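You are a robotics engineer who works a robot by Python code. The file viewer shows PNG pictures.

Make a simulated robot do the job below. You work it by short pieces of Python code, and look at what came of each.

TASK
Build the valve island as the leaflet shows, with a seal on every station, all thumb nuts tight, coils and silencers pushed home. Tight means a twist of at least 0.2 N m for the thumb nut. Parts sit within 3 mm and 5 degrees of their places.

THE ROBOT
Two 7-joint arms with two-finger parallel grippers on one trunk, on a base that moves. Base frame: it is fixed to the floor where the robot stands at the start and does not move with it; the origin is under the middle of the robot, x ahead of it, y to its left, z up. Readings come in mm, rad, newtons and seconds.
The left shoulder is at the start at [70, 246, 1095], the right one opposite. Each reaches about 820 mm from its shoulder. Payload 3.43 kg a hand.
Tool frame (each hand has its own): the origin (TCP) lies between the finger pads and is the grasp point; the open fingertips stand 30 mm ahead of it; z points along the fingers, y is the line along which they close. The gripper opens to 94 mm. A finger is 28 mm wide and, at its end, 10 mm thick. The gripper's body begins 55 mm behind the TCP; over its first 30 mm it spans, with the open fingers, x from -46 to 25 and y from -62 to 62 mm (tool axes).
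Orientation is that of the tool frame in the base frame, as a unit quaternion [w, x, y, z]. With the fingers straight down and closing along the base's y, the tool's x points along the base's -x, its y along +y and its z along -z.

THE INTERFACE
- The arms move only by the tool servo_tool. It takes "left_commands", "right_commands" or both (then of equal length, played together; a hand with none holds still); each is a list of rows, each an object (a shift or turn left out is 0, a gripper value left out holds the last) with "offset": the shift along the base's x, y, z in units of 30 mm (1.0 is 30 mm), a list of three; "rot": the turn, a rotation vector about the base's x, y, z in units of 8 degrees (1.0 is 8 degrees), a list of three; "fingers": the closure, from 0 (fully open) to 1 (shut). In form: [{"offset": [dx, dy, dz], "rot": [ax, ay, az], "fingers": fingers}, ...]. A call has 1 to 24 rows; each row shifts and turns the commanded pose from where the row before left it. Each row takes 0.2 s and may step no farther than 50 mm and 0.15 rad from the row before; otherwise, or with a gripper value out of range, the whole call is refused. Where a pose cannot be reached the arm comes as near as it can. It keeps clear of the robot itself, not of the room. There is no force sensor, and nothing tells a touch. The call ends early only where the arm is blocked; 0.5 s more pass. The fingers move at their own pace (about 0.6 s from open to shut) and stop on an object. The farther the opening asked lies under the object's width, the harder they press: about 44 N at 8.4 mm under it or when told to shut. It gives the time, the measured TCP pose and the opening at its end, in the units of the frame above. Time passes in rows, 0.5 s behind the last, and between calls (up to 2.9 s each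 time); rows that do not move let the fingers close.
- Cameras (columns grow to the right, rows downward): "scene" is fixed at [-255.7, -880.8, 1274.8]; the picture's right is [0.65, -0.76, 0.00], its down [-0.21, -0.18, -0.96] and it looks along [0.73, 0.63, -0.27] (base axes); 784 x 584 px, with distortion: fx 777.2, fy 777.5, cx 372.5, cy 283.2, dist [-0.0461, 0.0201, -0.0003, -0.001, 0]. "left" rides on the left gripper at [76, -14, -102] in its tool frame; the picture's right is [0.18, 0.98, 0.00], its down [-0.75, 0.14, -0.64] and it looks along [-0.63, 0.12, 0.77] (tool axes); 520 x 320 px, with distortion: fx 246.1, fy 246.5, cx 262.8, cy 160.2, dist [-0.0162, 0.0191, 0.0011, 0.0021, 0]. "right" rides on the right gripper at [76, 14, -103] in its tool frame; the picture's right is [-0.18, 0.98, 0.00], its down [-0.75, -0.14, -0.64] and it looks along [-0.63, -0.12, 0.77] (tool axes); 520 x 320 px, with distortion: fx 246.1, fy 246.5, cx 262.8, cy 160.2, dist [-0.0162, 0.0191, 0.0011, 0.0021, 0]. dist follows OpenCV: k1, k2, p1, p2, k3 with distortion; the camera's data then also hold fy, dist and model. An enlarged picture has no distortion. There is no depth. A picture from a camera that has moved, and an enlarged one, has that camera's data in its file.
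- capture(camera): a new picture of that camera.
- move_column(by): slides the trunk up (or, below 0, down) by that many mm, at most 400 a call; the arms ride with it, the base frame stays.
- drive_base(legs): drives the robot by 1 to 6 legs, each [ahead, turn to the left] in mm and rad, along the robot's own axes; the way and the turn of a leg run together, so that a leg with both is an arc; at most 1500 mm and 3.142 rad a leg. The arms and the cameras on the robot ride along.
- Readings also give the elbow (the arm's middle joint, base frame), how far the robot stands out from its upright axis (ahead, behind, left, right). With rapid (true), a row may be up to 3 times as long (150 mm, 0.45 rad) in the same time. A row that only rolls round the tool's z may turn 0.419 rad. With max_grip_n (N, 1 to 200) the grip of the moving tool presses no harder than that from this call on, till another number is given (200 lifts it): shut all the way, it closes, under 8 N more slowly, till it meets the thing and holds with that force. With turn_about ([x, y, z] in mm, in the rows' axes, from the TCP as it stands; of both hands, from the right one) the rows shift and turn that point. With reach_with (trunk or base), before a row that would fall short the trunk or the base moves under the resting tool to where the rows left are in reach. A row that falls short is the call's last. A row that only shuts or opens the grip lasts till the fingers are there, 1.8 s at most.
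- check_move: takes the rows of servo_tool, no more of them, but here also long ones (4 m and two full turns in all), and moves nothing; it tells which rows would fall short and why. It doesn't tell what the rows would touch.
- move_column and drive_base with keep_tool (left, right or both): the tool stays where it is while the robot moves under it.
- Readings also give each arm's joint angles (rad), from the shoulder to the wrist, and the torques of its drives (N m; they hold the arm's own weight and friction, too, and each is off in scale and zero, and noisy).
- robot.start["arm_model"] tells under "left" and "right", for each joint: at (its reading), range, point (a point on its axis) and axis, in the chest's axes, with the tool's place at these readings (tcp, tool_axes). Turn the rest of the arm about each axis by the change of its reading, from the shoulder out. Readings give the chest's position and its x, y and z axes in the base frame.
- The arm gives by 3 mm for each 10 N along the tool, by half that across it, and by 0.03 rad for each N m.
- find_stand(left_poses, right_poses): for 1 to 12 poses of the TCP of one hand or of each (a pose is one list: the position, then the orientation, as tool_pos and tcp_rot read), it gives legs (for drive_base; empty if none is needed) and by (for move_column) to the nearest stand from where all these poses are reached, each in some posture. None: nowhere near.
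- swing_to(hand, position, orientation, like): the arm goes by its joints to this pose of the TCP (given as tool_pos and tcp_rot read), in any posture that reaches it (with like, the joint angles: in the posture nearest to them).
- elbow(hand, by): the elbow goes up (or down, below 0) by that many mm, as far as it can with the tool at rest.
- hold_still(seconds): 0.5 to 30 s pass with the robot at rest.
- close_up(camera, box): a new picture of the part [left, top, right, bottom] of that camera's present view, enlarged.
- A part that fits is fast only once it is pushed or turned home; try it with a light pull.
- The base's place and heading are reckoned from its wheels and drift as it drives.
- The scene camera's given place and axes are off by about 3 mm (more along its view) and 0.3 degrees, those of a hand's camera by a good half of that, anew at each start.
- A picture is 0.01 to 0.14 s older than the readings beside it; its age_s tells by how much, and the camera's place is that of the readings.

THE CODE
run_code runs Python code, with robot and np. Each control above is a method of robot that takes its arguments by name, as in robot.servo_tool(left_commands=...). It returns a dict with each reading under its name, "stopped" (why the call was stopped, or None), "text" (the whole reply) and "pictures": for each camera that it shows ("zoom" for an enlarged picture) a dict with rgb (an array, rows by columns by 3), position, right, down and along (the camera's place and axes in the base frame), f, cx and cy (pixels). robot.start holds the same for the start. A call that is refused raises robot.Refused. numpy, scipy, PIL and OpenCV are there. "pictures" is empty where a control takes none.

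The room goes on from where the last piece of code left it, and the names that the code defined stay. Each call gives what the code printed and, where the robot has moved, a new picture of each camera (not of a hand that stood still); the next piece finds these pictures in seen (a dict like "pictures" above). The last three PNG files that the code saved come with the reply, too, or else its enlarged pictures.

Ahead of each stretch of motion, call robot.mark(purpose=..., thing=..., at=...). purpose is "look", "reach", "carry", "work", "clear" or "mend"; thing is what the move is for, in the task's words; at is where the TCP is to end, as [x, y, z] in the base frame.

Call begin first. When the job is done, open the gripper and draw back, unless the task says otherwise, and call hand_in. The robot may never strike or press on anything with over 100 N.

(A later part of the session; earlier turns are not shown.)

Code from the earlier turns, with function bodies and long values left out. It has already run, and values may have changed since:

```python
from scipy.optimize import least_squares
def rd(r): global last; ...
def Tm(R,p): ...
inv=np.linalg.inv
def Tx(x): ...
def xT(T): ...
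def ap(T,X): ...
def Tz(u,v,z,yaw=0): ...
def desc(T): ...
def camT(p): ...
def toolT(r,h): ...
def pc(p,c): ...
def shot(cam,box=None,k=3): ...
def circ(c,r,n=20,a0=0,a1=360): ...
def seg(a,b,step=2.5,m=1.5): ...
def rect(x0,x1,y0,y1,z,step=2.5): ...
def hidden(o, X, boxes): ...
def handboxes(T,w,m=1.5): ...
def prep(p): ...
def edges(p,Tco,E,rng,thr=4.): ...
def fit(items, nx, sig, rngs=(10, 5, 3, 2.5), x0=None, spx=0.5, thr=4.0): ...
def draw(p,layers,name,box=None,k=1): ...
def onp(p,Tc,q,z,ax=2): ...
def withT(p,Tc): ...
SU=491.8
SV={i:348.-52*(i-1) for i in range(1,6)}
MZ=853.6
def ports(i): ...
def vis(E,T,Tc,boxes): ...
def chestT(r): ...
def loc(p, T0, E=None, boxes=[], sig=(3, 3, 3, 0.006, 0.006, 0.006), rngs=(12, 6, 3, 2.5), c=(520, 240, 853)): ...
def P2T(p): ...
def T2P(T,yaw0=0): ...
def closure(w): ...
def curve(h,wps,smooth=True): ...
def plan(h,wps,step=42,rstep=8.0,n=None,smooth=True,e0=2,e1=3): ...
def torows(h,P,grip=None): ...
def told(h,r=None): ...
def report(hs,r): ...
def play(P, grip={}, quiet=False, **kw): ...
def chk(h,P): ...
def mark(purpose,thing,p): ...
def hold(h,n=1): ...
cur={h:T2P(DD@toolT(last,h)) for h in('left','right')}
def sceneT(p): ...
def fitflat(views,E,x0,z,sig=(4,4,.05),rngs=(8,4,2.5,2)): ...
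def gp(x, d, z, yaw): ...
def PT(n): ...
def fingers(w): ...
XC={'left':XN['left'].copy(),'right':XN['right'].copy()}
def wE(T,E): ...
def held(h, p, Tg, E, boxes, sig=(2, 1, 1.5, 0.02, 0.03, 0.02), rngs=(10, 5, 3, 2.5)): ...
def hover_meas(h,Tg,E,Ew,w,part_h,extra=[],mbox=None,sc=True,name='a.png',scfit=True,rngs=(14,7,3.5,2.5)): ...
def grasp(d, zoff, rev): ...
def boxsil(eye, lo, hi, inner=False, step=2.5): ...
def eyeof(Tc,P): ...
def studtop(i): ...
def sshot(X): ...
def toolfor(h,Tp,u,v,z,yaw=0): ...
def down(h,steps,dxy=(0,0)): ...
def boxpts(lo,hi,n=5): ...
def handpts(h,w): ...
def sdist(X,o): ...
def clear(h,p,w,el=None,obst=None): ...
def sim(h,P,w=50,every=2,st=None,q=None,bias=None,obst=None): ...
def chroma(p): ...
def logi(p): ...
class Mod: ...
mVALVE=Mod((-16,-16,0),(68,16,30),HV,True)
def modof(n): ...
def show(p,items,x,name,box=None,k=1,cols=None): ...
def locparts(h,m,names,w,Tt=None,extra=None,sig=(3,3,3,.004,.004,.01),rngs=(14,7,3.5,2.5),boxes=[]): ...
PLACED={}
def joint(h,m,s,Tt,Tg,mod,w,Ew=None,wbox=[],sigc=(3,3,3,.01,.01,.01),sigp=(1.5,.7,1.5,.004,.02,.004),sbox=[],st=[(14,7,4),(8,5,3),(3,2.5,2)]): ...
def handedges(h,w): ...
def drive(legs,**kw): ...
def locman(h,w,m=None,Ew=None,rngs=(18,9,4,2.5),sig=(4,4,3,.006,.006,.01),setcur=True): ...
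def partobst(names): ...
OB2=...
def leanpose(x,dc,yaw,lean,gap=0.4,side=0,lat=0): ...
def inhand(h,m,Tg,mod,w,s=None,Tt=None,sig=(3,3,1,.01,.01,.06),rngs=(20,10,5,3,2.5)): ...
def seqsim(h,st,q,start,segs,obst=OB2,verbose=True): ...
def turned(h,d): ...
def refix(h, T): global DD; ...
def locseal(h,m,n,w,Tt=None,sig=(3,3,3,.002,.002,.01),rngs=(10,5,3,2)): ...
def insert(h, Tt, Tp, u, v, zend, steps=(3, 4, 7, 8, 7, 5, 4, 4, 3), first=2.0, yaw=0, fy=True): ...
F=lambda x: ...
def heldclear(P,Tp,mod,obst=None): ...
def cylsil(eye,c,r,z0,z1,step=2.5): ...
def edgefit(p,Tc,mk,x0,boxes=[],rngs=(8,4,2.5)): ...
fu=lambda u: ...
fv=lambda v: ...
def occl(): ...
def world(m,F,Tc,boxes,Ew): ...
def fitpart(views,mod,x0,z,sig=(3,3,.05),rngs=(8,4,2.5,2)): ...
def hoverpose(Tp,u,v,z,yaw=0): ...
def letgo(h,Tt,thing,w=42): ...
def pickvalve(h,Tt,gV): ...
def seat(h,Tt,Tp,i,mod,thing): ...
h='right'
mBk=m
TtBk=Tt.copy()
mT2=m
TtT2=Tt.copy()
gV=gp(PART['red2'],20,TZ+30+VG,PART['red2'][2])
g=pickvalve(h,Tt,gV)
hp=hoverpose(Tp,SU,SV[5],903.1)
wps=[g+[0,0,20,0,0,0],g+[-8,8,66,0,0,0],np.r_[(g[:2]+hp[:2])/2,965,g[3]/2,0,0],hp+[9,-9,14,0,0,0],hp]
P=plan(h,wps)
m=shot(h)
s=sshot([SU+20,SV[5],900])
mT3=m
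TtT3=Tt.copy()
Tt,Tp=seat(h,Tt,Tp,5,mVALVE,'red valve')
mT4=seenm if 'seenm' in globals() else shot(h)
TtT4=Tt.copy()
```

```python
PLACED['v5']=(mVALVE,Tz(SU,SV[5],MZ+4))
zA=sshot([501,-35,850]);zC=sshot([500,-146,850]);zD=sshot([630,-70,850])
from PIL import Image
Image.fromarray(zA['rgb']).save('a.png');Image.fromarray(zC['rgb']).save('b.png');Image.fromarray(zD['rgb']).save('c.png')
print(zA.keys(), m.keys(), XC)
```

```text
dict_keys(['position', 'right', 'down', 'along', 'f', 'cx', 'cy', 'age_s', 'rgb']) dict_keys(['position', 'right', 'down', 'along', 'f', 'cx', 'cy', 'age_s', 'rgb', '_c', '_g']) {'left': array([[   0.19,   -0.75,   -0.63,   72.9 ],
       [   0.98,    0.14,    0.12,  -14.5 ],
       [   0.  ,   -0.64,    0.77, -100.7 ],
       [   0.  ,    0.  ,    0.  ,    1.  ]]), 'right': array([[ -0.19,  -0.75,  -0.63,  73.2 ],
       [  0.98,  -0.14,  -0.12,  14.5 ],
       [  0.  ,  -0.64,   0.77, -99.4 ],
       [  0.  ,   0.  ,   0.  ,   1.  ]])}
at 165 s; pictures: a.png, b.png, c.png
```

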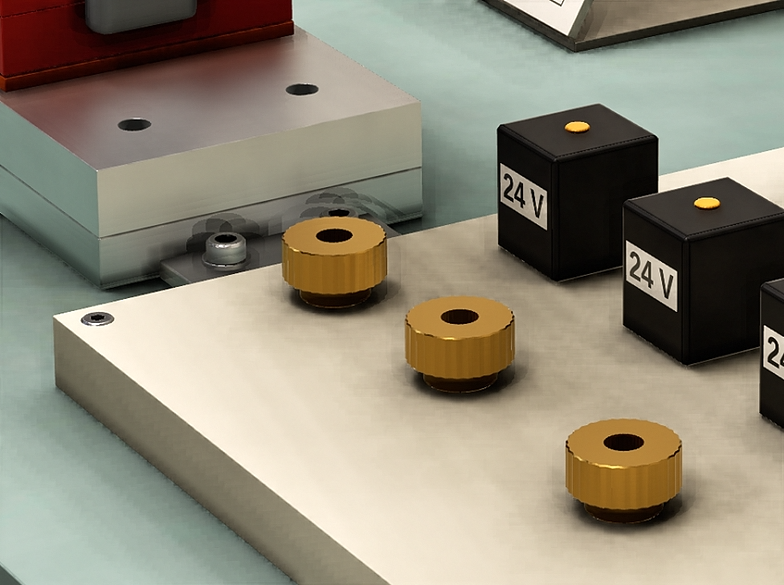

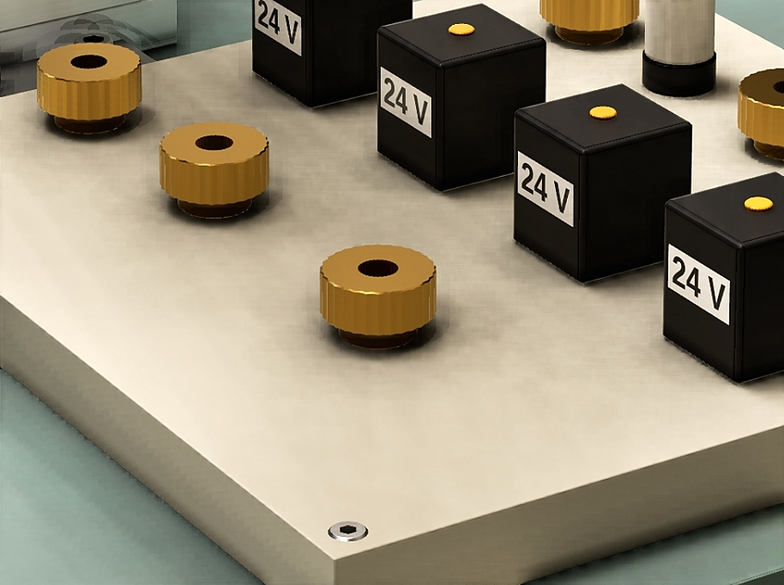

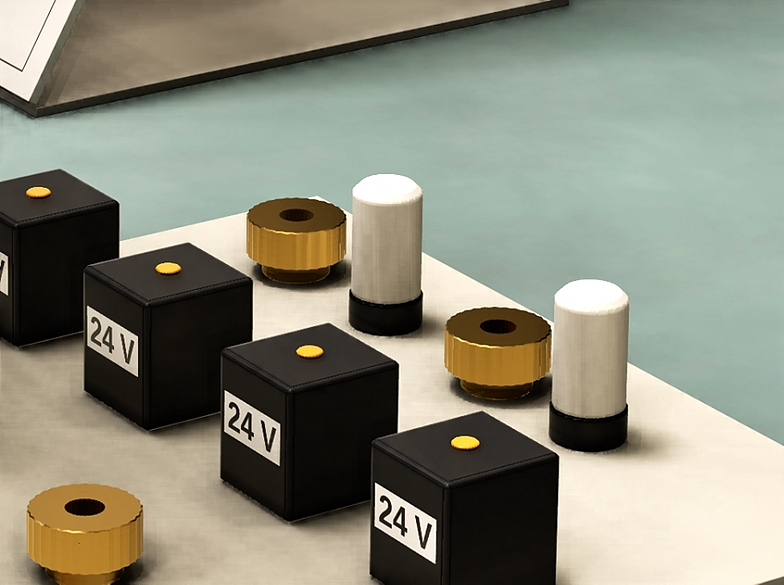

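```python
it=mVALVE.items(m,lambda x: inv(XC[h])@Tp@Tx(x),XC[h],Tp,handboxes(np.eye(4),32,1.))
print(len(it))
for a in it:
    print([ (type(b).__name__, getattr(b,'shape',None), (list(b.keys()) if isinstance(b,dict) else None), (b if isinstance(b,(int,float,str,type(None))) else '')) for b in a] if not isinstance(a,dict) else a.keys())
print(circ([0,0,0],1,4)); print(cylsil(np.array([100,0,100]),[0,0],5,0,10))
import dis
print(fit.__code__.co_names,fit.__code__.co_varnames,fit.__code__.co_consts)
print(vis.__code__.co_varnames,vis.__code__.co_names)
print(handboxes(np.eye(4),32,1.))
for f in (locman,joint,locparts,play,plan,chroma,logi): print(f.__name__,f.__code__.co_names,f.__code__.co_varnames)
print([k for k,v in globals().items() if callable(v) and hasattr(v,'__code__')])
```

```text
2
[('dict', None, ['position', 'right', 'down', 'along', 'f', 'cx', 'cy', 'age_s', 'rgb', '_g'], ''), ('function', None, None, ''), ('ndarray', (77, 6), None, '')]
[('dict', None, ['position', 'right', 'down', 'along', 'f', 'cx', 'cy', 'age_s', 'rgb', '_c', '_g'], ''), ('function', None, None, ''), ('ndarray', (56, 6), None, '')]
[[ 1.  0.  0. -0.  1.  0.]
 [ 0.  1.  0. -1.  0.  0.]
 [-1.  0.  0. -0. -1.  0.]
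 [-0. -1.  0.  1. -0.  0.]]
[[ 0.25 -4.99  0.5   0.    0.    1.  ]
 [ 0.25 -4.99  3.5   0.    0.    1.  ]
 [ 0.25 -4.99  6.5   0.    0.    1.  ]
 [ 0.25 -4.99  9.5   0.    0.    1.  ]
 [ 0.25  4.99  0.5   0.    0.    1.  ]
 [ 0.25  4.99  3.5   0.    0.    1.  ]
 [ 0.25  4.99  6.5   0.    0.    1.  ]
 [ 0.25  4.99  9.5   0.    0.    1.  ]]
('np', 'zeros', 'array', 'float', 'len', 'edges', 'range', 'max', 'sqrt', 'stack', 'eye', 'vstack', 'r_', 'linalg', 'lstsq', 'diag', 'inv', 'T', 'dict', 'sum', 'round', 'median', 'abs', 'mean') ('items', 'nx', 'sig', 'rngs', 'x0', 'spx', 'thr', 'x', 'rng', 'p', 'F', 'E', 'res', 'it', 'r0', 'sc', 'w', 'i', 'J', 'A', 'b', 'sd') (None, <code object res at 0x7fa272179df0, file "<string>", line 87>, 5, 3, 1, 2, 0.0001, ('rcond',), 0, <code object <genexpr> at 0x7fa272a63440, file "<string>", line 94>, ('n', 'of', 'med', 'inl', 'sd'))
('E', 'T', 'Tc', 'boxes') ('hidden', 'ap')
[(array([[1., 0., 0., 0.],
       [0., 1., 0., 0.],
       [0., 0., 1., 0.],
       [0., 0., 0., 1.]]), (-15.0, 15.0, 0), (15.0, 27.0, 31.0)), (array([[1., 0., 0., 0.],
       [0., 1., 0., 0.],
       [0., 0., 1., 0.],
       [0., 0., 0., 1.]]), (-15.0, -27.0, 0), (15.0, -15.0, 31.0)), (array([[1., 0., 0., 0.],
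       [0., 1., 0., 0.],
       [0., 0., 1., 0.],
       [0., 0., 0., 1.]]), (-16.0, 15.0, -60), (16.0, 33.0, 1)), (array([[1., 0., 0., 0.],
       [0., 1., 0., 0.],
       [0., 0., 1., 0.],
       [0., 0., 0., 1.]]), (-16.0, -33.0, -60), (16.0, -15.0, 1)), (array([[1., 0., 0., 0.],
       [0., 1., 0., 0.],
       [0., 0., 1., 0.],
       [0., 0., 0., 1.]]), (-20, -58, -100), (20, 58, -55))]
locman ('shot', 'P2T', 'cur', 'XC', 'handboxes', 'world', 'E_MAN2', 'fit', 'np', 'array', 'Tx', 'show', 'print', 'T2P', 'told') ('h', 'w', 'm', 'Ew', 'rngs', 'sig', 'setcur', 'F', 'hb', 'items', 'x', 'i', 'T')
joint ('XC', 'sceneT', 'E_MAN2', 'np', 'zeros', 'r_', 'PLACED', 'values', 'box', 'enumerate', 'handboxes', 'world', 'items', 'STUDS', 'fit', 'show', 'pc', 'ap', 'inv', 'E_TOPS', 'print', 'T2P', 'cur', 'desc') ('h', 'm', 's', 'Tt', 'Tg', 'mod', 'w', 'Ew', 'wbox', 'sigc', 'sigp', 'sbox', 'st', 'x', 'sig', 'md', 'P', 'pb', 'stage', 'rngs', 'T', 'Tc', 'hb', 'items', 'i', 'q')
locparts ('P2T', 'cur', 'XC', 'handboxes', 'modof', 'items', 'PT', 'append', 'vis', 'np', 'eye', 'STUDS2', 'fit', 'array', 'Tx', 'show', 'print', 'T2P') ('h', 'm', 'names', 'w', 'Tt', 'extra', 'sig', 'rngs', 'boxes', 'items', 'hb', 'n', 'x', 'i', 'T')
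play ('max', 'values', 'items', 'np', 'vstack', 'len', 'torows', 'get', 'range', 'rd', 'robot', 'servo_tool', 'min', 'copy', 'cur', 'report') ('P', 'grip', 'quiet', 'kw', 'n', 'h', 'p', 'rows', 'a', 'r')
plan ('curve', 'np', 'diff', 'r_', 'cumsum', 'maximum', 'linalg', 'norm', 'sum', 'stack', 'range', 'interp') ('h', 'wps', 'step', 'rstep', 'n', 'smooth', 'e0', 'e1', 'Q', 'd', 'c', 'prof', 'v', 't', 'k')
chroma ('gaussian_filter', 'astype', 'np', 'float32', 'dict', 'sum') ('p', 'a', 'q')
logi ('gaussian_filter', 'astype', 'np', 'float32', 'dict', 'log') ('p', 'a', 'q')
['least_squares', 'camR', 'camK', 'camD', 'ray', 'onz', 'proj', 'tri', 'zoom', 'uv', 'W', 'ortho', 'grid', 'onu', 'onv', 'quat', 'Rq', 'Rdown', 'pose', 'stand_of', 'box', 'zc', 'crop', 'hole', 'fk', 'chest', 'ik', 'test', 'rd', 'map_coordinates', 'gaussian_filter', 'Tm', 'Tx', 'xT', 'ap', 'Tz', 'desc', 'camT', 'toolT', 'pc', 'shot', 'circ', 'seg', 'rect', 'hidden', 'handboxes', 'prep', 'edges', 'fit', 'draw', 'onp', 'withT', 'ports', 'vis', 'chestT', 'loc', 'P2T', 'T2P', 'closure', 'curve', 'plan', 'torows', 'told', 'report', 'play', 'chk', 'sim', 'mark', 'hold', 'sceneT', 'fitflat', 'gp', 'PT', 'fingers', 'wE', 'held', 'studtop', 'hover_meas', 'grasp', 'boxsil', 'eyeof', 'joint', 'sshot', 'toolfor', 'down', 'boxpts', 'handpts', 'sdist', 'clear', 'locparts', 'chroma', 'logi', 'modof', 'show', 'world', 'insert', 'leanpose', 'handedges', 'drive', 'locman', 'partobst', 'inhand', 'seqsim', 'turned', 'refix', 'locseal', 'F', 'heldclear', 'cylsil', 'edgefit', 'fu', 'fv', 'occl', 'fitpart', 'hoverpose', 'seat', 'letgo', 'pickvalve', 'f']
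at 165 s; pictures: none, as the robot has not moved
```

```python
def tri2(obs):
    # obs: (pic,Tc,px)
    A=np.zeros((3,3));b=np.zeros(3)
    for p,Tc,q in obs:
        d=Tc[:3,:3]@np.array([(q[0]-p['cx'])/p['f'],(q[1]-p['cy'])/p['f'],1.]);d/=np.linalg.norm(d)
        M=np.eye(3)-np.outer(d,d);A+=M;b+=M@Tc[:3,3]
    X=np.linalg.solve(A,b)
    return X,[np.round(pc(p,ap(inv(Tc),X))-q,1) for p,Tc,q in obs]
X=XC['right']
V3=(mT3,TtT3@X);V2=(mT2,TtT2@X);V4=(mT4,TtT4@X);VB=(mBk,TtBk@X)
SA=(zA,sceneT(zA));SC=(zC,sceneT(zC));SD=(zD,sceneT(zD))
print(mT3['rgb'].shape,mT3['f'])
k=mT3['rgb'].shape[1]/1557
print('A',tri2([(*SA,(334.5,236)),(*V3,np.array((242,295))*k),(*V2,np.array((88,326))*k),(*V4,np.array((122,390))*k)]))
print('B',tri2([(*SA,(460,316.5)),(*V3,np.array((63,337))*k)]))
print('D',tri2([(*SD,(296,214.5)),(*V3,np.array((428,615))*k),(*VB,np.array((331,484))*k)]))
print('E',tri2([(*SD,(498,326.5)),(*V3,np.array((235,641))*k),(*VB,np.array((95,578))*k)]))
print('c1',tri2([(*SA,(577,126.5)),(*V3,np.array((317,510))*k),(*V2,np.array((177,533))*k),(*V4,np.array((230,632))*k)]))
print('c2',tri2([(*SA,(707,203)),(*V3,np.array((152,537))*k),(*V2,np.array((21,556))*k),(*V4,np.array((39,659))*k)]))
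```

```text
(681, 1557, 3) 739.2833333333333
A (array([500.31,  -9.07, 854.74]), [array([-0.1, -0. ]), array([-1. , -0.7]), array([0.2, 0.8]), array([ 1.2, -0.2])])
B (array([501.84, -66.9 , 855.04]), [array([ 1.1, -0.8]), array([-0.1, -1.1])])
D (array([633.76, -25.3 , 855.21]), [array([ 3. , -2.2]), array([ 0.7, -0.1]), array([-1.5, -3.5])])
E (array([ 633.97, -109.63,  855.17]), [array([ 4.6, -3.5]), array([1.7, 0.3]), array([-3.3, -5.2])])
c1 (array([562.89, -17.51, 872.78]), [array([ 1. , -1.2]), array([-0.3, -0.6]), array([ 0.5, -0. ]), array([-0.2, -0.7])])
c2 (array([562.94, -75.72, 872.92]), [array([ 1.5, -1.8]), array([ 0.1, -1.2]), array([-0.2,  0.4]), array([ 0.2, -1.1])])
at 165 s; pictures: none, as the robot has not moved
```

```python
def Sc(r): return np.diag([r,r,1,1.])
def circfit(views,c,z,r,a=None,sig=(1,1,1,.5),rngs=(6,3,2)):
    items=[]
    for j,(p,Tc) in enumerate(views):
        E=circ([0,0,0],1,48) if a is None else circ([0,0,0],1,30,*a[j])
        items.append((p,(lambda x,Tc=Tc: inv(Tc)@Tz(c[0]+x[0],c[1]+x[1],z+x[2])@Sc(r+x[3])),E))
    x,i=fit(items,4,np.array(sig),rngs);return np.r_[c,z,r]+x,i
print(circfit([SA,V3,V2,V4],(500.3,-9.1),854.8,4.1))
print(circfit([SA,V3],(501.8,-66.9),854.8,4.1))
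# side profile of nut C / A from the scene zoom : plane through the axis facing the camera
def prof(p,Tc,c,q):
    e=Tc[:3,3];n=np.r_[c-e[:2],0];n/=np.linalg.norm(n);t=np.array([n[1],-n[0],0])
    d=Tc[:3,:3]@np.array([(q[0]-p['cx'])/p['f'],(q[1]-p['cy'])/p['f'],1.]);s=((np.r_[c,0]-e)@n)/(d@n);X=e+s*d
    return np.round([(X-np.r_[c,0])@t,X[2]],2)
c=np.array([501.8,-66.9])
L=[]
def ring(c,r,z,n=90): return circ([c[0],c[1],z],r,n)
import cv2
def overlay(p,Tc,Es,name,box,k=4,cols=[(0,255,0),(255,0,0),(0,255,255),(255,0,255),(255,255,0),(0,0,255)]):
    l,t,r_,b=box;im=cv2.resize(np.ascontiguousarray(p['rgb'][t:b,l:r_]),None,fx=k,fy=k,interpolation=cv2.INTER_CUBIC)
    for j,E in enumerate(Es):
        for q in pc(p,ap(inv(Tc),E[:,:3])):
            cv2.circle(im,(int(round((q[0]-l+.5)*k-.5)),int(round((q[1]-t+.5)*k-.5))),1,cols[j%len(cols)],-1)
    Image.fromarray(im).save(name)
overlay(*SA,[ring(c,12,855),ring(c,12,846),ring(c,8,841),ring(c,4.1,855)],'a.png',(385,280,535,410),7)
c=np.array([500.3,-9.1])
overlay(*V4,[ring(c,12,854.8),ring(c,12,845.8),ring(c,8,840.8),ring(c,4.1,854.8)],'b.png',(40,300,240,450),6)
```

```text
(array([500.53,  -8.83, 854.88,   4.28]), {'n': 192, 'of': 192, 'med': 0.33, 'inl': 0.99, 'sd': array([0.02, 0.02, 0.02, 0.01])})
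(array([501.77, -67.  , 855.05,   4.27]), {'n': 96, 'of': 96, 'med': 0.27, 'inl': 0.8, 'sd': array([0.03, 0.03, 0.02, 0.02])})
at 165 s; pictures: a.png, b.png
```

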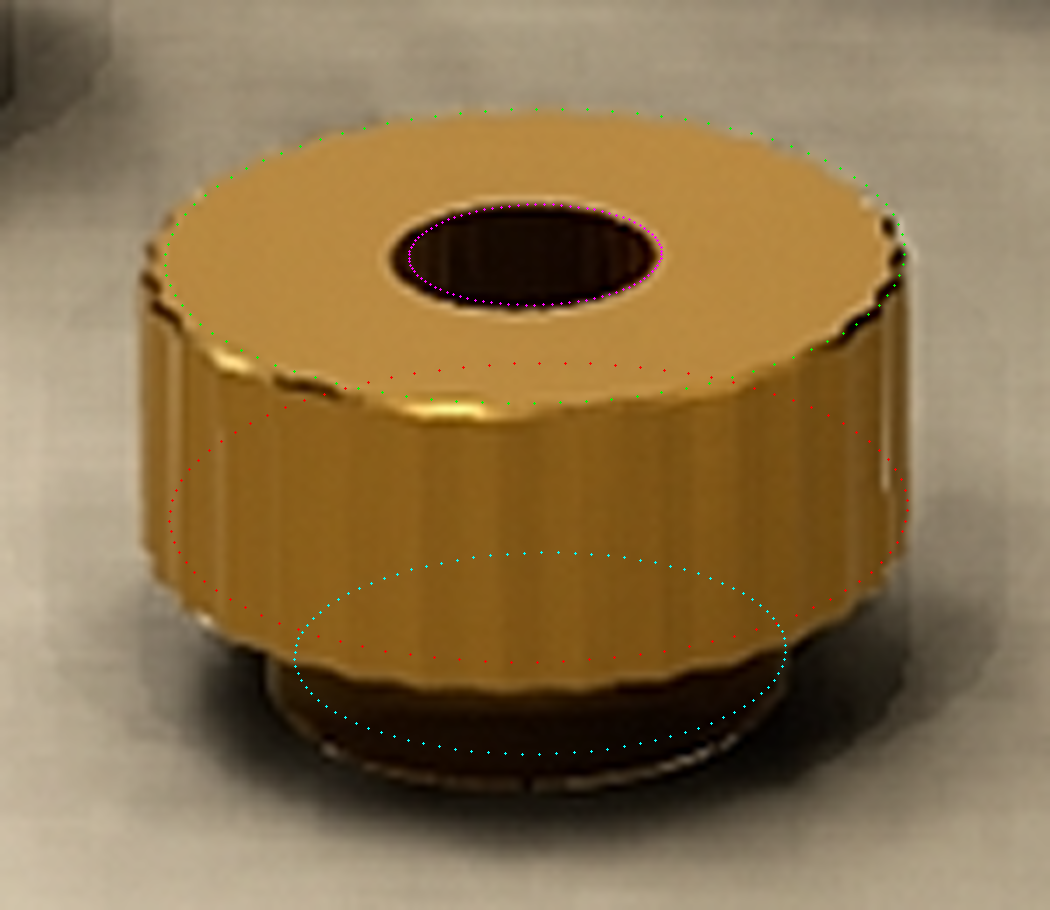

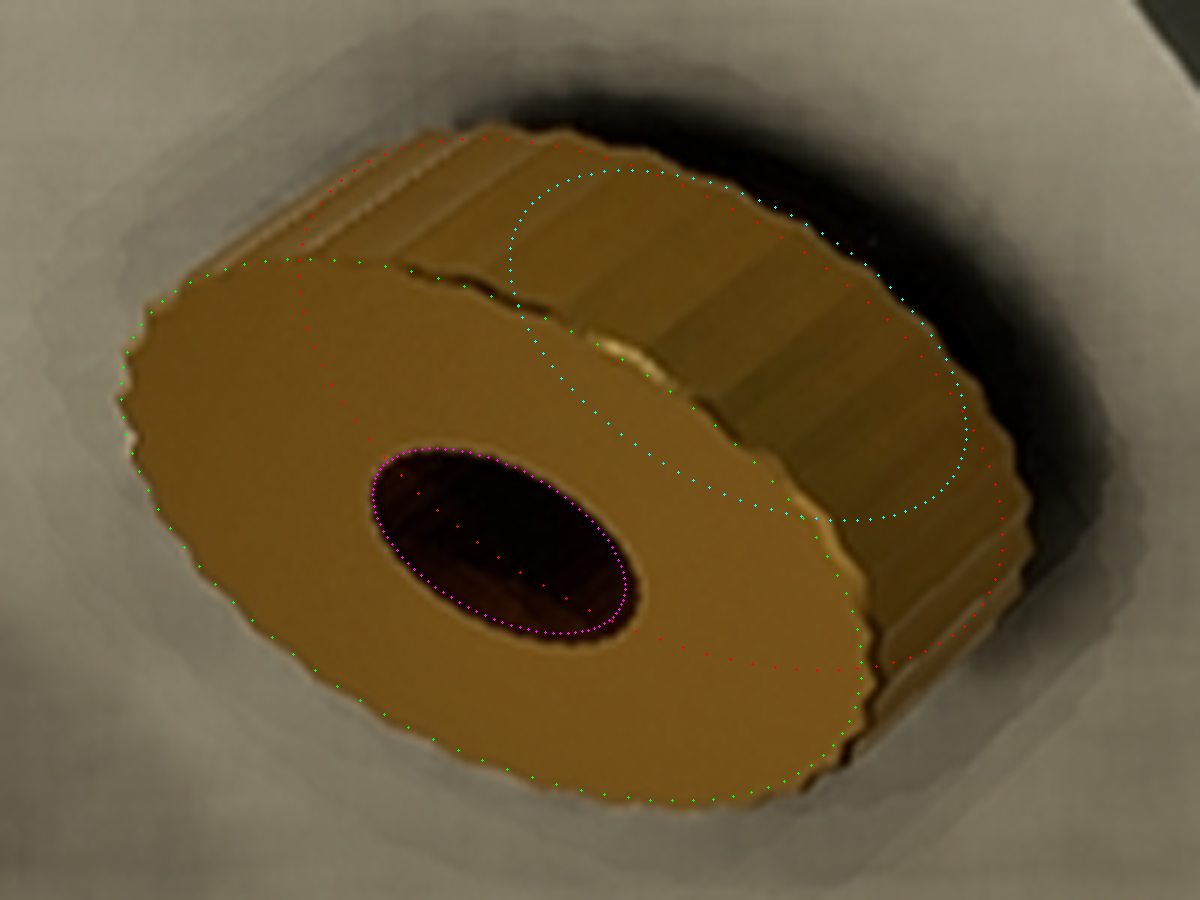

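```python
NZ=854.9;NH=15.0
NUT={'A':(500.5,-8.8),'B':(501.8,-67.0),'D':(633.8,-25.3),'E':(634,-109.6)}
NUT['C']=tuple(onp(*SC,(377.5,268),NZ)[:2])
print(NUT['C'],onp(*SA,(623.5,442),NZ))
for n,vs in [('D',[SD,V3]),('D',[SD,VB]),('D',[V2,SD]),('E',[SD,V3]),('E',[SD,VB]),('C',[SC,SA])]:
    print(n,circfit(vs,NUT[n],NZ,4.28,sig=(2,2,.2,.05),rngs=(9,5,3,2)))
for q in [(577,126.5),(707,203)]: print(onp(*SA,q,872.8))
for q in [(461,29),(603,112.5),(758.5,204)]: print(onp(*SC,q,872.8))
for q in [(38,192),(168,268.5),(310,351.5),(465,442.5)]: print(onp(*SD,q,872.8))
print('tray corner',tri2([(*SA,(54,315)),(*V4,np.array((38,40)))]), 'screw',tri2([(*SA,(97,318)),(*V4,np.array((32,96))),(*V3,np.array((186,46))),(*V2,np.array((17,90)))]))
print(onp(*SC,(334,557),839.6),onp(*SC,(347,531),839.9))
print(np.round(np.array(robot.start['arm_model']['right']['tcp']),1) if 'tcp' in robot.start['arm_model']['right'] else robot.start['arm_model']['right'])
print(robot.start['arm_model']['right'])
```

```text
(np.float64(497.6702185365536), np.float64(-143.5980587813849)) [ 497.7  -143.75  854.9 ]
D (array([632.89, -25.41, 854.82,   4.26]), {'n': 96, 'of': 96, 'med': 0.29, 'inl': 0.65, 'sd': array([0.05, 0.06, 0.03, 0.03])})
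D (array([635.21, -26.16, 854.75,   4.31]), {'n': 68, 'of': 96, 'med': 0.07, 'inl': 0.88, 'sd': array([0.03, 0.04, 0.04, 0.02])})
D (array([632.92, -25.38, 854.81,   4.26]), {'n': 96, 'of': 96, 'med': 0.29, 'inl': 0.73, 'sd': array([0.05, 0.05, 0.03, 0.02])})
E (array([ 631.98, -110.42,  855.11,    4.24]), {'n': 75, 'of': 96, 'med': 0.13, 'inl': 0.79, 'sd': array([0.05, 0.06, 0.03, 0.02])})
E (array([ 635.94, -111.18,  854.87,    4.27]), {'n': 58, 'of': 96, 'med': 0.03, 'inl': 0.9, 'sd': array([0.04, 0.07, 0.04, 0.02])})
C (array([ 497.74, -143.57,  854.9 ,    4.27]), {'n': 96, 'of': 96, 'med': 0.15, 'inl': 1.0, 'sd': array([0.22, 0.36, 0.2 , 0.02])})
[562.24 -18.13 872.8 ]
[562.19 -76.25 872.8 ]
[562.23 -76.   872.8 ]
[ 562.2  -134.12  872.8 ]
[ 562.15 -192.16  872.8 ]
[562.22 -18.1  872.8 ]
[562.18 -76.26 872.8 ]
[ 562.31 -134.13  872.8 ]
[ 562.32 -191.9   872.8 ]
tray corner (array([438.07,  15.59, 839.63]), [array([-0.9,  0.3]), array([0.4, 1.4])]) screw (array([445.5 ,   7.5 , 840.14]), [array([-0.5,  0.3]), array([ 0.5, -0.8]), array([ 0.4, -0.1]), array([-0.7,  1.3])])
[ 438.49 -223.21  839.6 ] [ 445.81 -216.04  839.9 ]
[ 380.1 -187.7   25.1]
{'at': [2.89341, 0.75119, 0.76271, 2.02912, -0.13456, -1.82108, 1.42855], 'range': [[-1.15192, 2.96706], [-0.40143, 2.56563], [-2.56563, 2.56563], [0.03491, 2.51327], [-2.86234, 2.86234], [-2.86234, 2.86234], [-3.00197, 3.00197]], 'point': [[69.9, -177.0, 0.1], [69.9, -246.2, 0.1], [85.4, -305.5, 61.6], [146.0, -428.9, 213.5], [231.4, -359.6, 229.3], [379.9, -187.9, 215.1], [379.9, -187.8, 160.1]], 'axis': [[0.0, -1.0, 0.0001], [0.9694, 0.0, -0.2454], [0.1794, -0.6825, 0.7085], [-0.5487, 0.5284, 0.6479], [0.6529, 0.7548, -0.0627], [0.858, -0.121, -0.4991], [0.0014, 0.0011, -1.0]], 'slides': [False, False, False, False, False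, False, False], 'tcp': [380.1, -187.7, 25.1], 'tool_axes': [[-1.0, -0.0014, -0.0014], [-0.0014, 1.0, 0.0011], [0.0014, 0.0011, -1.0]]}
at 165 s; pictures: none, as the robot has not moved
```

```python
NUT={'A':(500.5,-8.8),'B':(501.8,-67.0),'C':(497.7,-143.6),'D':(633.0,-25.3),'E':(633.0,-109.9)}
COIL={'c1':(562.6,-17.8),'c2':(562.6,-75.9),'c3':(562.6,-133.9),'c4':(562.6,-191.9)}
SIL={'s1':(630,-67),'s2':(630,-146)}
TRZ=839.7
I4=np.eye(4)
class NutMod:
    box=((-11,-11,0),(11,11,14.5))
    def edges(s,eye):
        a=np.degrees(np.arctan2(eye[1],eye[0]))
        hole=circ([0,0,NH],4.28,32)
        rim=np.r_[circ([0,0,NH],12.25,18,a+100,a+260),circ([0,0,5],12.35,16,a-75,a+75),cylsil(eye,[0,0],12.4,6,14,2.)]
        return hole,rim
    def items(s,p,F,Tc,P,boxes):
        hole,rim=s.edges(ap(inv(P),Tc[:3,3]))
        return [(q,F,e) for q,e in ((p,vis(hole,P,Tc,boxes)),(chroma(p),vis(rim,P,Tc,boxes))) if len(e)]
mNUT=NutMod()
def traybox(skip=()):
    B=[(Tz(*c,TRZ),(-14,-14,0),(14,14,32)) for n,c in COIL.items() if n not in skip]
    B+=[(Tz(*c,TRZ),(-8,-8,0),(8,8,37)) for n,c in SIL.items() if n not in skip]
    return B
E_TRAY=np.r_[seg(np.array([438.2,15.6,TRZ]),np.array([680,15.6,TRZ]),6),seg(np.array([438.2,15.6,TRZ]),np.array([438.4,-223.4,TRZ]),6),seg(np.array([438.4,-223.4,TRZ]),np.array([680,-223.4,TRZ]),6)]
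E_TRAY=np.r_[E_TRAY,circ([445.5,7.5,840.1],3.7,16),circ([445.8,-216,840.1],3.7,16)]
def trayitems(m,T,h,w,skip=()):
    X=XC[h];Tc=T@X;hb=handboxes(T,w);F=lambda P:(lambda x: inv(T@Tx(x[:6])@X)@P)
    it=[]
    for n,c in NUT.items():
        if n in skip: continue
        P=Tz(*c,NZ-NH);it+=mNUT.items(m,F(P),Tc,P,hb+traybox())
    for n,c in COIL.items():
        if n in skip: continue
        E=vis(circ([*c,872.5],2.75,16),I4,Tc,hb)
        if len(E): it.append((m,F(I4),E))
    E=vis(E_TRAY,I4,Tc,hb+traybox()+[(Tz(*c,TRZ),*mNUT.box) for c in NUT.values()])
    it.append((m,F(I4),E))
    return it
def locnut(h,m,name,w,T=None):
    T=P2T(cur[h]) if T is None else T;X=XC[h]
    for rg in ((20,12,7),(5,3,2.5)):
        it=trayitems(m,T,h,w);x,i=fit(it,6,np.array([3,3,3,.005,.005,.01]),rg);T0=T;T=T@Tx(x)
    print('tool',np.round(T2P(T,cur[h][3]),2),'d',np.round(T2P(T,cur[h][3])-cur[h],2),i)
    show(m,it,x,'a.png')
    P=Tz(*NUT[name],NZ-NH);it2=mNUT.items(m,lambda x: inv(T@X)@Tz(x[0],x[1],0)@P,T@X,P,handboxes(T,w)+traybox())
    y,i=fit(it2,2,np.array([3.,3.]),(8,4,2.5));print('nut',np.round(np.array(NUT[name])+y,2),np.round(y,2),i)
    return T,np.array(NUT[name])+y
# test on a stored view
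sv=cur[h].copy();cur[h]=T2P(TtT3,0);locnut(h,mT3,'A',32,TtT3);cur[h]=sv
OB2['tray']=(I4,(438,-224,800),(686,16,840))
def trayobst(skip=()):
    O=dict(OB2)
    for n,c in COIL.items():
        if n not in skip:O[n]=(Tz(*c,TRZ),(-14,-14,0),(14,14,33))
    for n,c in SIL.items():
        if n not in skip:O[n]=(Tz(*c,TRZ),(-8,-8,0),(8,8,38))
    for n,c in NUT.items():
        if n not in skip:O['nut'+n]=(Tz(*c,TRZ),(-12.5,-12.5,0),(12.5,12.5,15))
    return O
NG=3.5 # fingertips above the nut's foot
gN=np.r_[NUT['A'],TRZ+NG+30,110,0,0]
c=T2P(Tt,0)
wps=[c+[0,0,22,0,0,0],c+[0,-12,46,8,0,0],np.r_[(c[:2]+gN[:2])/2,945,55,0,0],gN+[0,8,50,-8,0,0],gN+[0,0,21,0,0,0]]
cur[h]=c.copy();P=plan(h,wps,rstep=8.4);print(np.round(P,1));sim(h,np.r_[P,[gN]],45,obst=trayobst('A'));chk(h,P);cur[h]=sv
```

```text
tool [513.69 140.29 943.73  -0.32  -0.07  -0.07] d [ 0.22 -0.55 -0.62  0.01 -0.09 -0.  ] {'n': 375, 'of': 560, 'med': 0.47, 'inl': 0.76, 'sd': array([0.09, 0.07, 0.15, 0.  , 0.  , 0.  ])}
nut [500.49  -8.76] [-0.01  0.04] {'n': 74, 'of': 74, 'med': 0.29, 'inl': 0.85, 'sd': array([0.03, 0.03])}
[[512.9 140.9 916.6  -0.3   0.2   0. ]
 [512.9 130.6 941.9   6.4   0.2   0. ]
 [512.7 119.4 943.4  14.4   0.2   0. ]
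 [511.9 108.8 944.1  22.4   0.1   0. ]
 [510.7  98.4 944.5  30.3   0.1   0. ]
 [509.4  88.1 944.8  38.3   0.1   0. ]
 [508.   77.8 945.   46.3   0.    0. ]
 [506.8  67.1 945.   54.2   0.    0. ]
 [505.6  55.8 944.6  62.2   0.    0. ]
 [504.3  43.8 943.   70.2   0.    0. ]
 [502.9  31.7 940.2  78.1   0.    0. ]
 [501.7  19.9 936.   86.1   0.    0. ]
 [500.8   8.9 930.4  94.1   0.    0. ]
 [500.5  -0.8 923.2 102.    0.    0. ]
 [500.5  -6.3 905.9 107.3   0.    0. ]
 [500.5  -8.8 894.2 110.    0.    0. ]]
0 [513. 141. 917.  -0.   0.   0.] [ 2.05  0.55  1.14  2.08 -0.86 -1.48  1.78] 0.0 elb [ 414. -164. 1206.] [(-1.5, 'fingers', 'valves'), (1.1, 'fingers', 'studs'), (32.5, 'fingers', 'man')]
2 [513. 119. 943.  14.   0.   0.] [ 2.11  0.64  1.15  2.11 -0.78 -1.54  1.49] 0.0 elb [ 395. -185. 1215.] [(15.4, 'fingers', 'studs'), (25.4, 'fingers', 'valves')]
4 [511.  98. 945.  30.   0.   0.] [ 2.13  0.71  1.13  2.15 -0.79 -1.56  1.18] 0.0 elb [ 383. -202. 1212.] [(18.6, 'fingers', 'studs'), (26.5, 'fingers', 'valves')]
6 [508.  78. 945.  46.   0.   0.] [ 2.15  0.79  1.11  2.18 -0.79 -1.58  0.88] 0.0 elb [ 369. -219. 1208.] [(28.6, 'fingers', 'valves'), (29.9, 'fingers', 'studs')]
8 [506.  56. 945.  62.   0.   0.] [ 2.16  0.87  1.08  2.21 -0.8  -1.6   0.57] 0.0 elb [ 354. -236. 1202.] []
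10 [503.  32. 940.  78.   0.   0.] [ 2.18  0.95  1.05  2.24 -0.82 -1.63  0.25] 0.0 elb [ 336. -253. 1192.] []
12 [501.   9. 930.  94.   0.   0.] [ 2.17  1.04  1.02  2.27 -0.86 -1.64 -0.07] 0.0 elb [ 320. -268. 1180.] [(31.2, 'fingers', 'c1')]
14 [500.  -6. 906. 107.   0.   0.] [ 2.13  1.09  0.98  2.27 -0.95 -1.61 -0.34] 0.0 elb [ 313. -276. 1166.] [(13.3, 'fingers', 'c1'), (35.8, 'fingers', 'nutB'), (35.9, 'fingers', 'tray')]
16 [500.  -9. 873. 110.   0.   0.] [ 2.06  1.08  0.95  2.27 -1.07 -1.53 -0.41] 0.0 elb [ 319. -276. 1155.] [(3.2, 'fingers', 'tray'), (7.7, 'fingers', 'c1'), (25.1, 'fingers', 'nutB')]
right 16 every row is in reach
at 165 s; pictures: scene, a.png
```

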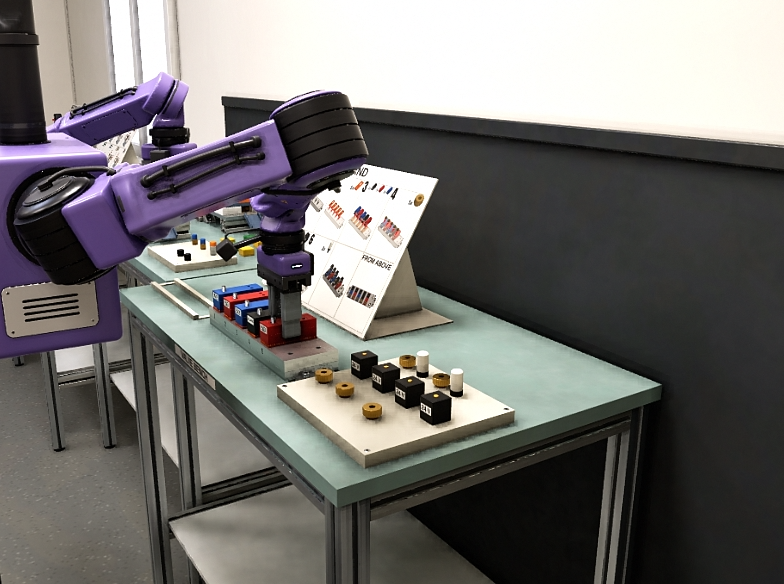

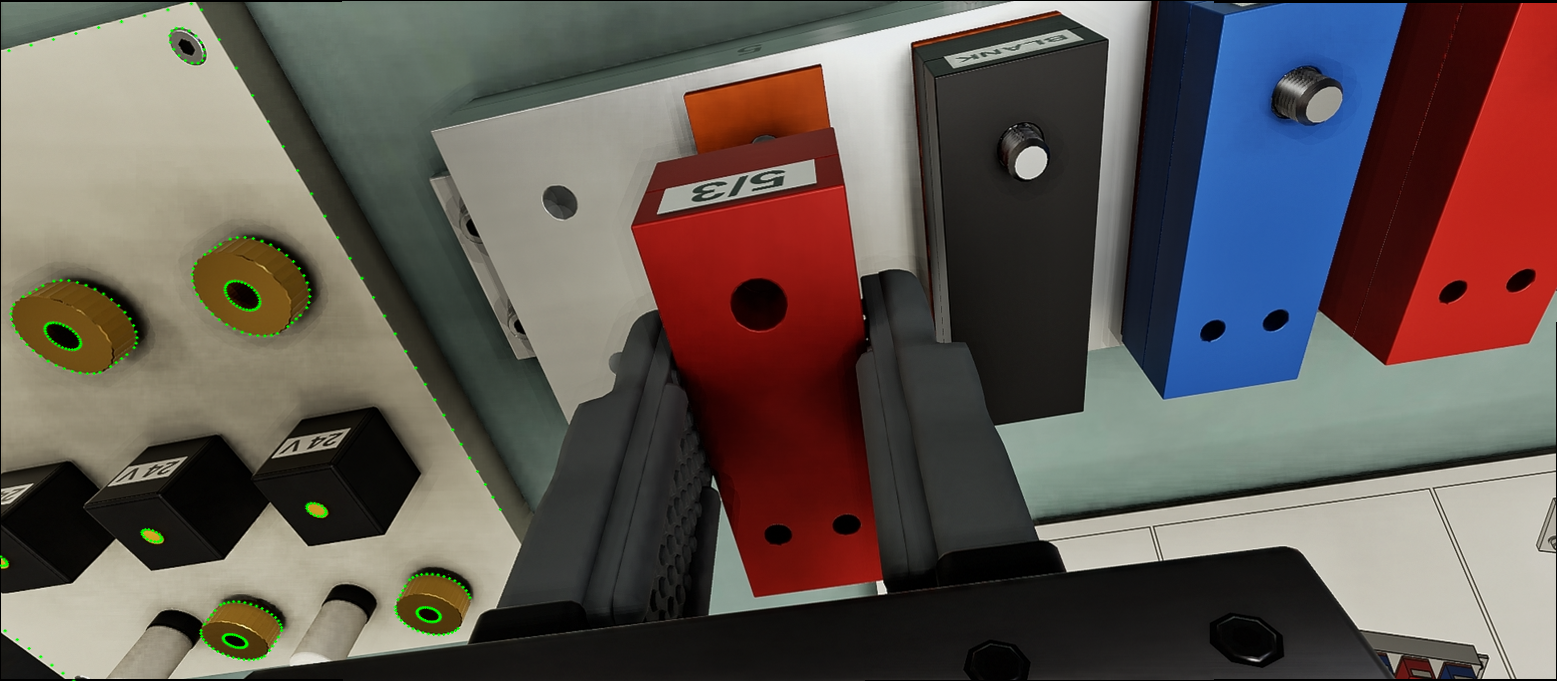

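```python
c=letgo(h,Tt,'red valve')
P=plan(h,wps,rstep=8.4)
mark('reach','thumb nut',gN)
r=play({h:P})
m=shot(h)
Tt,cn=locnut(h,m,'A',42)
```

```text
right t 169.4 cmd [500.5  -8.8 894.2 110.    0.    0. ] | read-cmd [-1.72 -1.37 -2.9   0.42  0.01 -0.32] w 42.0 q [1.74, 1.161, 1.349, 2.271, -1.002, -1.785, -0.311] elb [ 310. -285. 1112.]
tool [496.85 -10.97 893.65 109.9   -0.32   1.19] d [-3.65 -2.17 -0.55 -0.1  -0.32  1.19] {'n': 150, 'of': 542, 'med': 0.57, 'inl': 0.7, 'sd': array([0.06, 0.04, 0.06, 0.  , 0.  , 0.  ])}
nut [500.54  -8.8 ] [ 0.04 -0.  ] {'n': 72, 'of': 74, 'med': 0.44, 'inl': 0.92, 'sd': array([0.02, 0.03])}
at 169 s; pictures: scene, right, a.png
```

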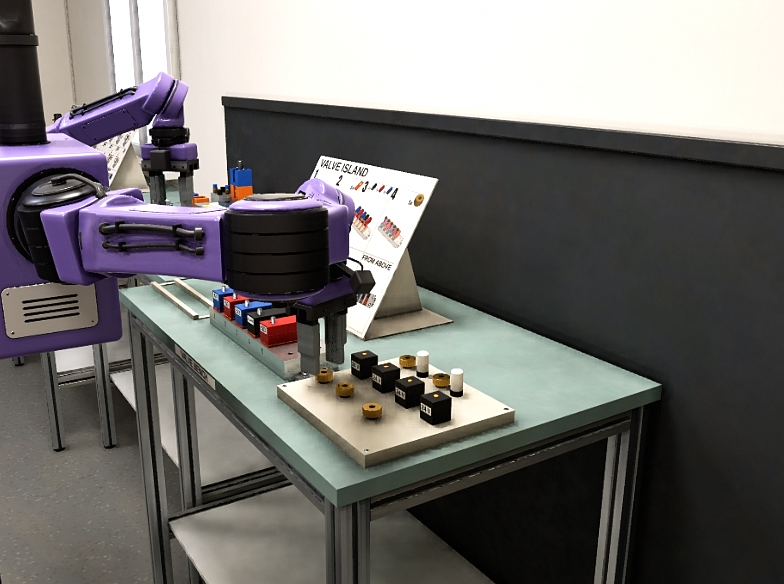

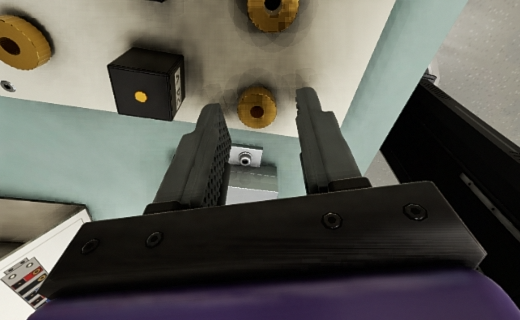

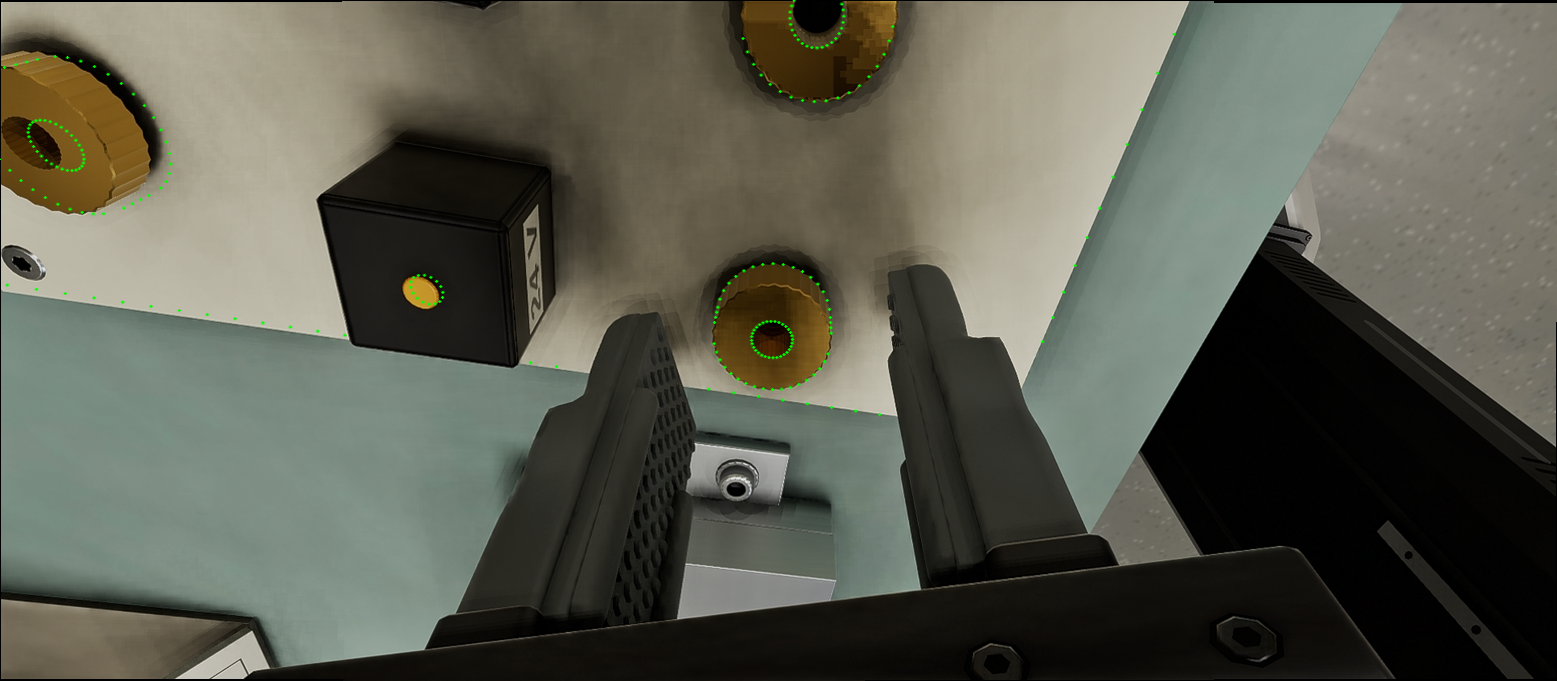

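```python
def pnp(m,h,T0,pts,sig=(5,5,5,.01,.01,.02)):
    X=XC[h];W_=np.array([p for p,q in pts],float);Q=np.array([q for p,q in pts],float)
    f=lambda x: np.r_[(pc(m,ap(inv(T0@Tx(x)@X),W_))-Q).ravel(),x/np.array(sig)]
    s=least_squares(f,np.zeros(6));print('pnp res',np.round(s.fun[:-6],1));return T0@Tx(s.x)
pts=[((*NUT['A'],NZ),(772,339)),((*NUT['B'],NZ),(817,18)),((*NUT['D'],NZ),(32,142)),((*COIL['c1'],872.8),(420,292))]
T1=pnp(m,h,P2T(cur[h]),pts);print(T2P(T1,110))
Tt,cn=locnut(h,m,'A',42,T1)
print(told(h))
```

```text
pnp res [-2.5  1.1  1.  -1.2  0.2  0.4  0.8 -0. ]
[497.43 -11.04 893.07 110.54   0.41  -0.09]
tool [497.75 -10.27 892.17 110.3    0.25  -0.04] d [-2.75 -1.47 -2.03  0.3   0.25 -0.04] {'n': 205, 'of': 543, 'med': 0.37, 'inl': 0.8, 'sd': array([0.04, 0.03, 0.05, 0.  , 0.  , 0.  ])}
nut [500.56  -8.83] [ 0.06 -0.03] {'n': 73, 'of': 74, 'med': 0.39, 'inl': 0.84, 'sd': array([0.02, 0.02])}
[498.78 -10.17 891.3  110.42   0.01  -0.32]
at 169 s; pictures: a.png
```

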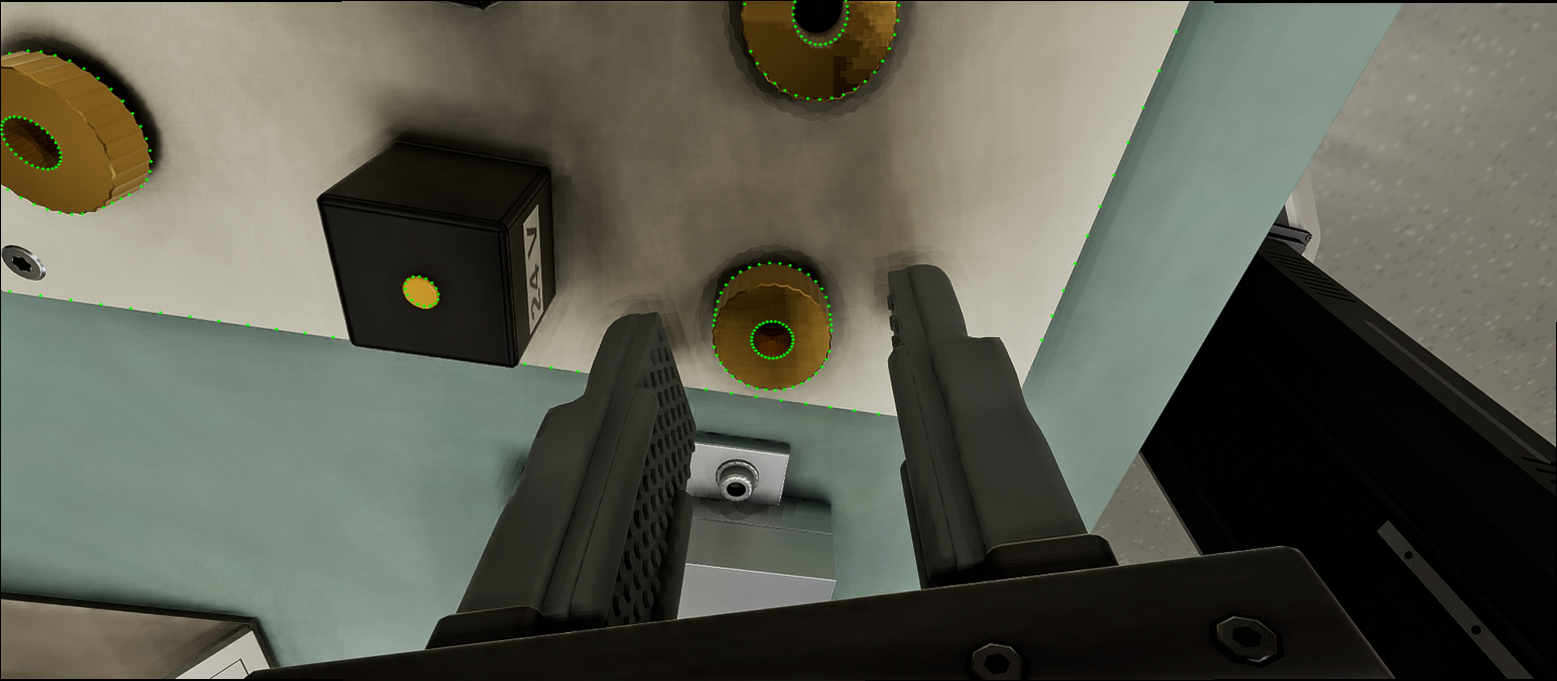

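```python
def locnut(h,m,name,w,T=None):
    X=XC[h];best=None
    for T0 in ([P2T(told(h)),P2T(cur[h]),P2T(told(h)+[0,0,2,0,0,0])] if T is None else [T]):
        T=T0
        for rg,sg in (((24,14),[3,3,3,.0003,.0003,.002]),((16,9,5),[3,3,3,.002,.002,.006]),((4,3,2.5),[3,3,3,.005,.005,.01])):
            it=trayitems(m,T,h,w);x,i=fit(it,6,np.array(sg),rg);T=T@Tx(x)
        sc=i['n']*i['inl']
        if best is None or sc>best[0]: best=(sc,T,it,x,i)
    _,T,it,x,i=best
    print('tool',np.round(T2P(T,cur[h][3]),2),'d',np.round(T2P(T,cur[h][3])-cur[h],2),i)
    show(m,it,x,'a.png')
    if name not in NUT: return T
    P=Tz(*NUT[name],NZ-NH);it2=mNUT.items(m,lambda x: inv(T@X)@Tz(x[0],x[1],0)@P,T@X,P,handboxes(T,w)+traybox())
    y,i=fit(it2,2,np.array([3.,3.]),(8,4,2.5));print('nut',np.round(np.array(NUT[name])+y,2),np.round(y,2),i)
    return T,np.array(NUT[name])+y
_=locnut(h,m,'A',42)
def picknut(h,Tt,cn,name,force=25):
    cur[h]=T2P(Tt,cur[h][3]);g=cur[h].copy();g[2]=TRZ+NG+30
    g[:2]+=cn-ap(Tt,[0,0,22])[:2]
    play({h:np.array([g+[0,0,12,0,0,0],g+[0,0,4,0,0,0],g])},quiet=True)
    r=play({h:hold(h)},grip={h:{0:0}},max_grip_n=force);assert 21<r[h+'_grip_width']<27 and not r['stopped'];NUT.pop(name);return g
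g=picknut(h,Tt,cn,'A')
print(last[h+'_joint torques'])
m=shot(h);T=locnut(h,m,'x',25)
Tp=inv(T)@Tz(*cn,NZ-NH);print(desc(Tp))
X=XC[h]
def nutinhand(m,Tp,w=25,sig=(2,1,2,.004,.02,.001)):
    x=np.zeros(6)
    for rg in ((16,9,5),(3,2.5)):
        it=mNUT.items(m,lambda x: inv(X)@Tp@Tx(x),X,Tp@Tx(x),handboxes(I4,w,1.));x,i=fit(it,6,np.array(sig),rg,x0=x)
    show(m,it,x,'b.png',box=(600,150,930,480),k=3);print('in hand',desc(Tp@Tx(x)),i);return Tp@Tx(x)
Tp2=nutinhand(m,Tp)
```

```text
tool [497.76 -10.25 892.17 110.29   0.23  -0.05] d [-2.74 -1.45 -2.03  0.29  0.23 -0.05] {'n': 205, 'of': 543, 'med': 0.41, 'inl': 0.81, 'sd': array([0.04, 0.03, 0.05, 0.  , 0.  , 0.  ])}
nut [500.57  -8.82] [ 0.07 -0.02] {'n': 72, 'of': 74, 'med': 0.38, 'inl': 0.85, 'sd': array([0.02, 0.02])}
right t 171.7 cmd [500.61  -8.91 873.2  110.3    0.25  -0.04] | read-cmd [ 1.06  0.57 -0.2   0.12 -0.24 -0.28] w 23.7 q [1.681, 1.148, 1.356, 2.257, -1.063, -1.756, -0.323] elb [ 317. -284. 1104.]
[11.91, -0.88, 8.24, -0.6, -0.04, 0.2, 0.03]
tool [500.39  -9.62 873.67 110.33   0.48   0.  ] d [-0.22 -0.72  0.47  0.04  0.24  0.05] {'n': 119, 'of': 480, 'med': 0.62, 'inl': 0.66, 'sd': array([0.03, 0.02, 0.04, 0.  , 0.  , 0.  ])}
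[ -0.4   -0.44  33.77 179.54   0.16 -69.67]
in hand [ -0.2   -0.47  34.04 179.42   0.84 -69.67] {'n': 57, 'of': 58, 'med': 0.32, 'inl': 0.89, 'sd': array([0.1 , 0.15, 0.23, 0.  , 0.01, 0.  ])}
at 172 s; pictures: scene, right, a.png, b.png
```

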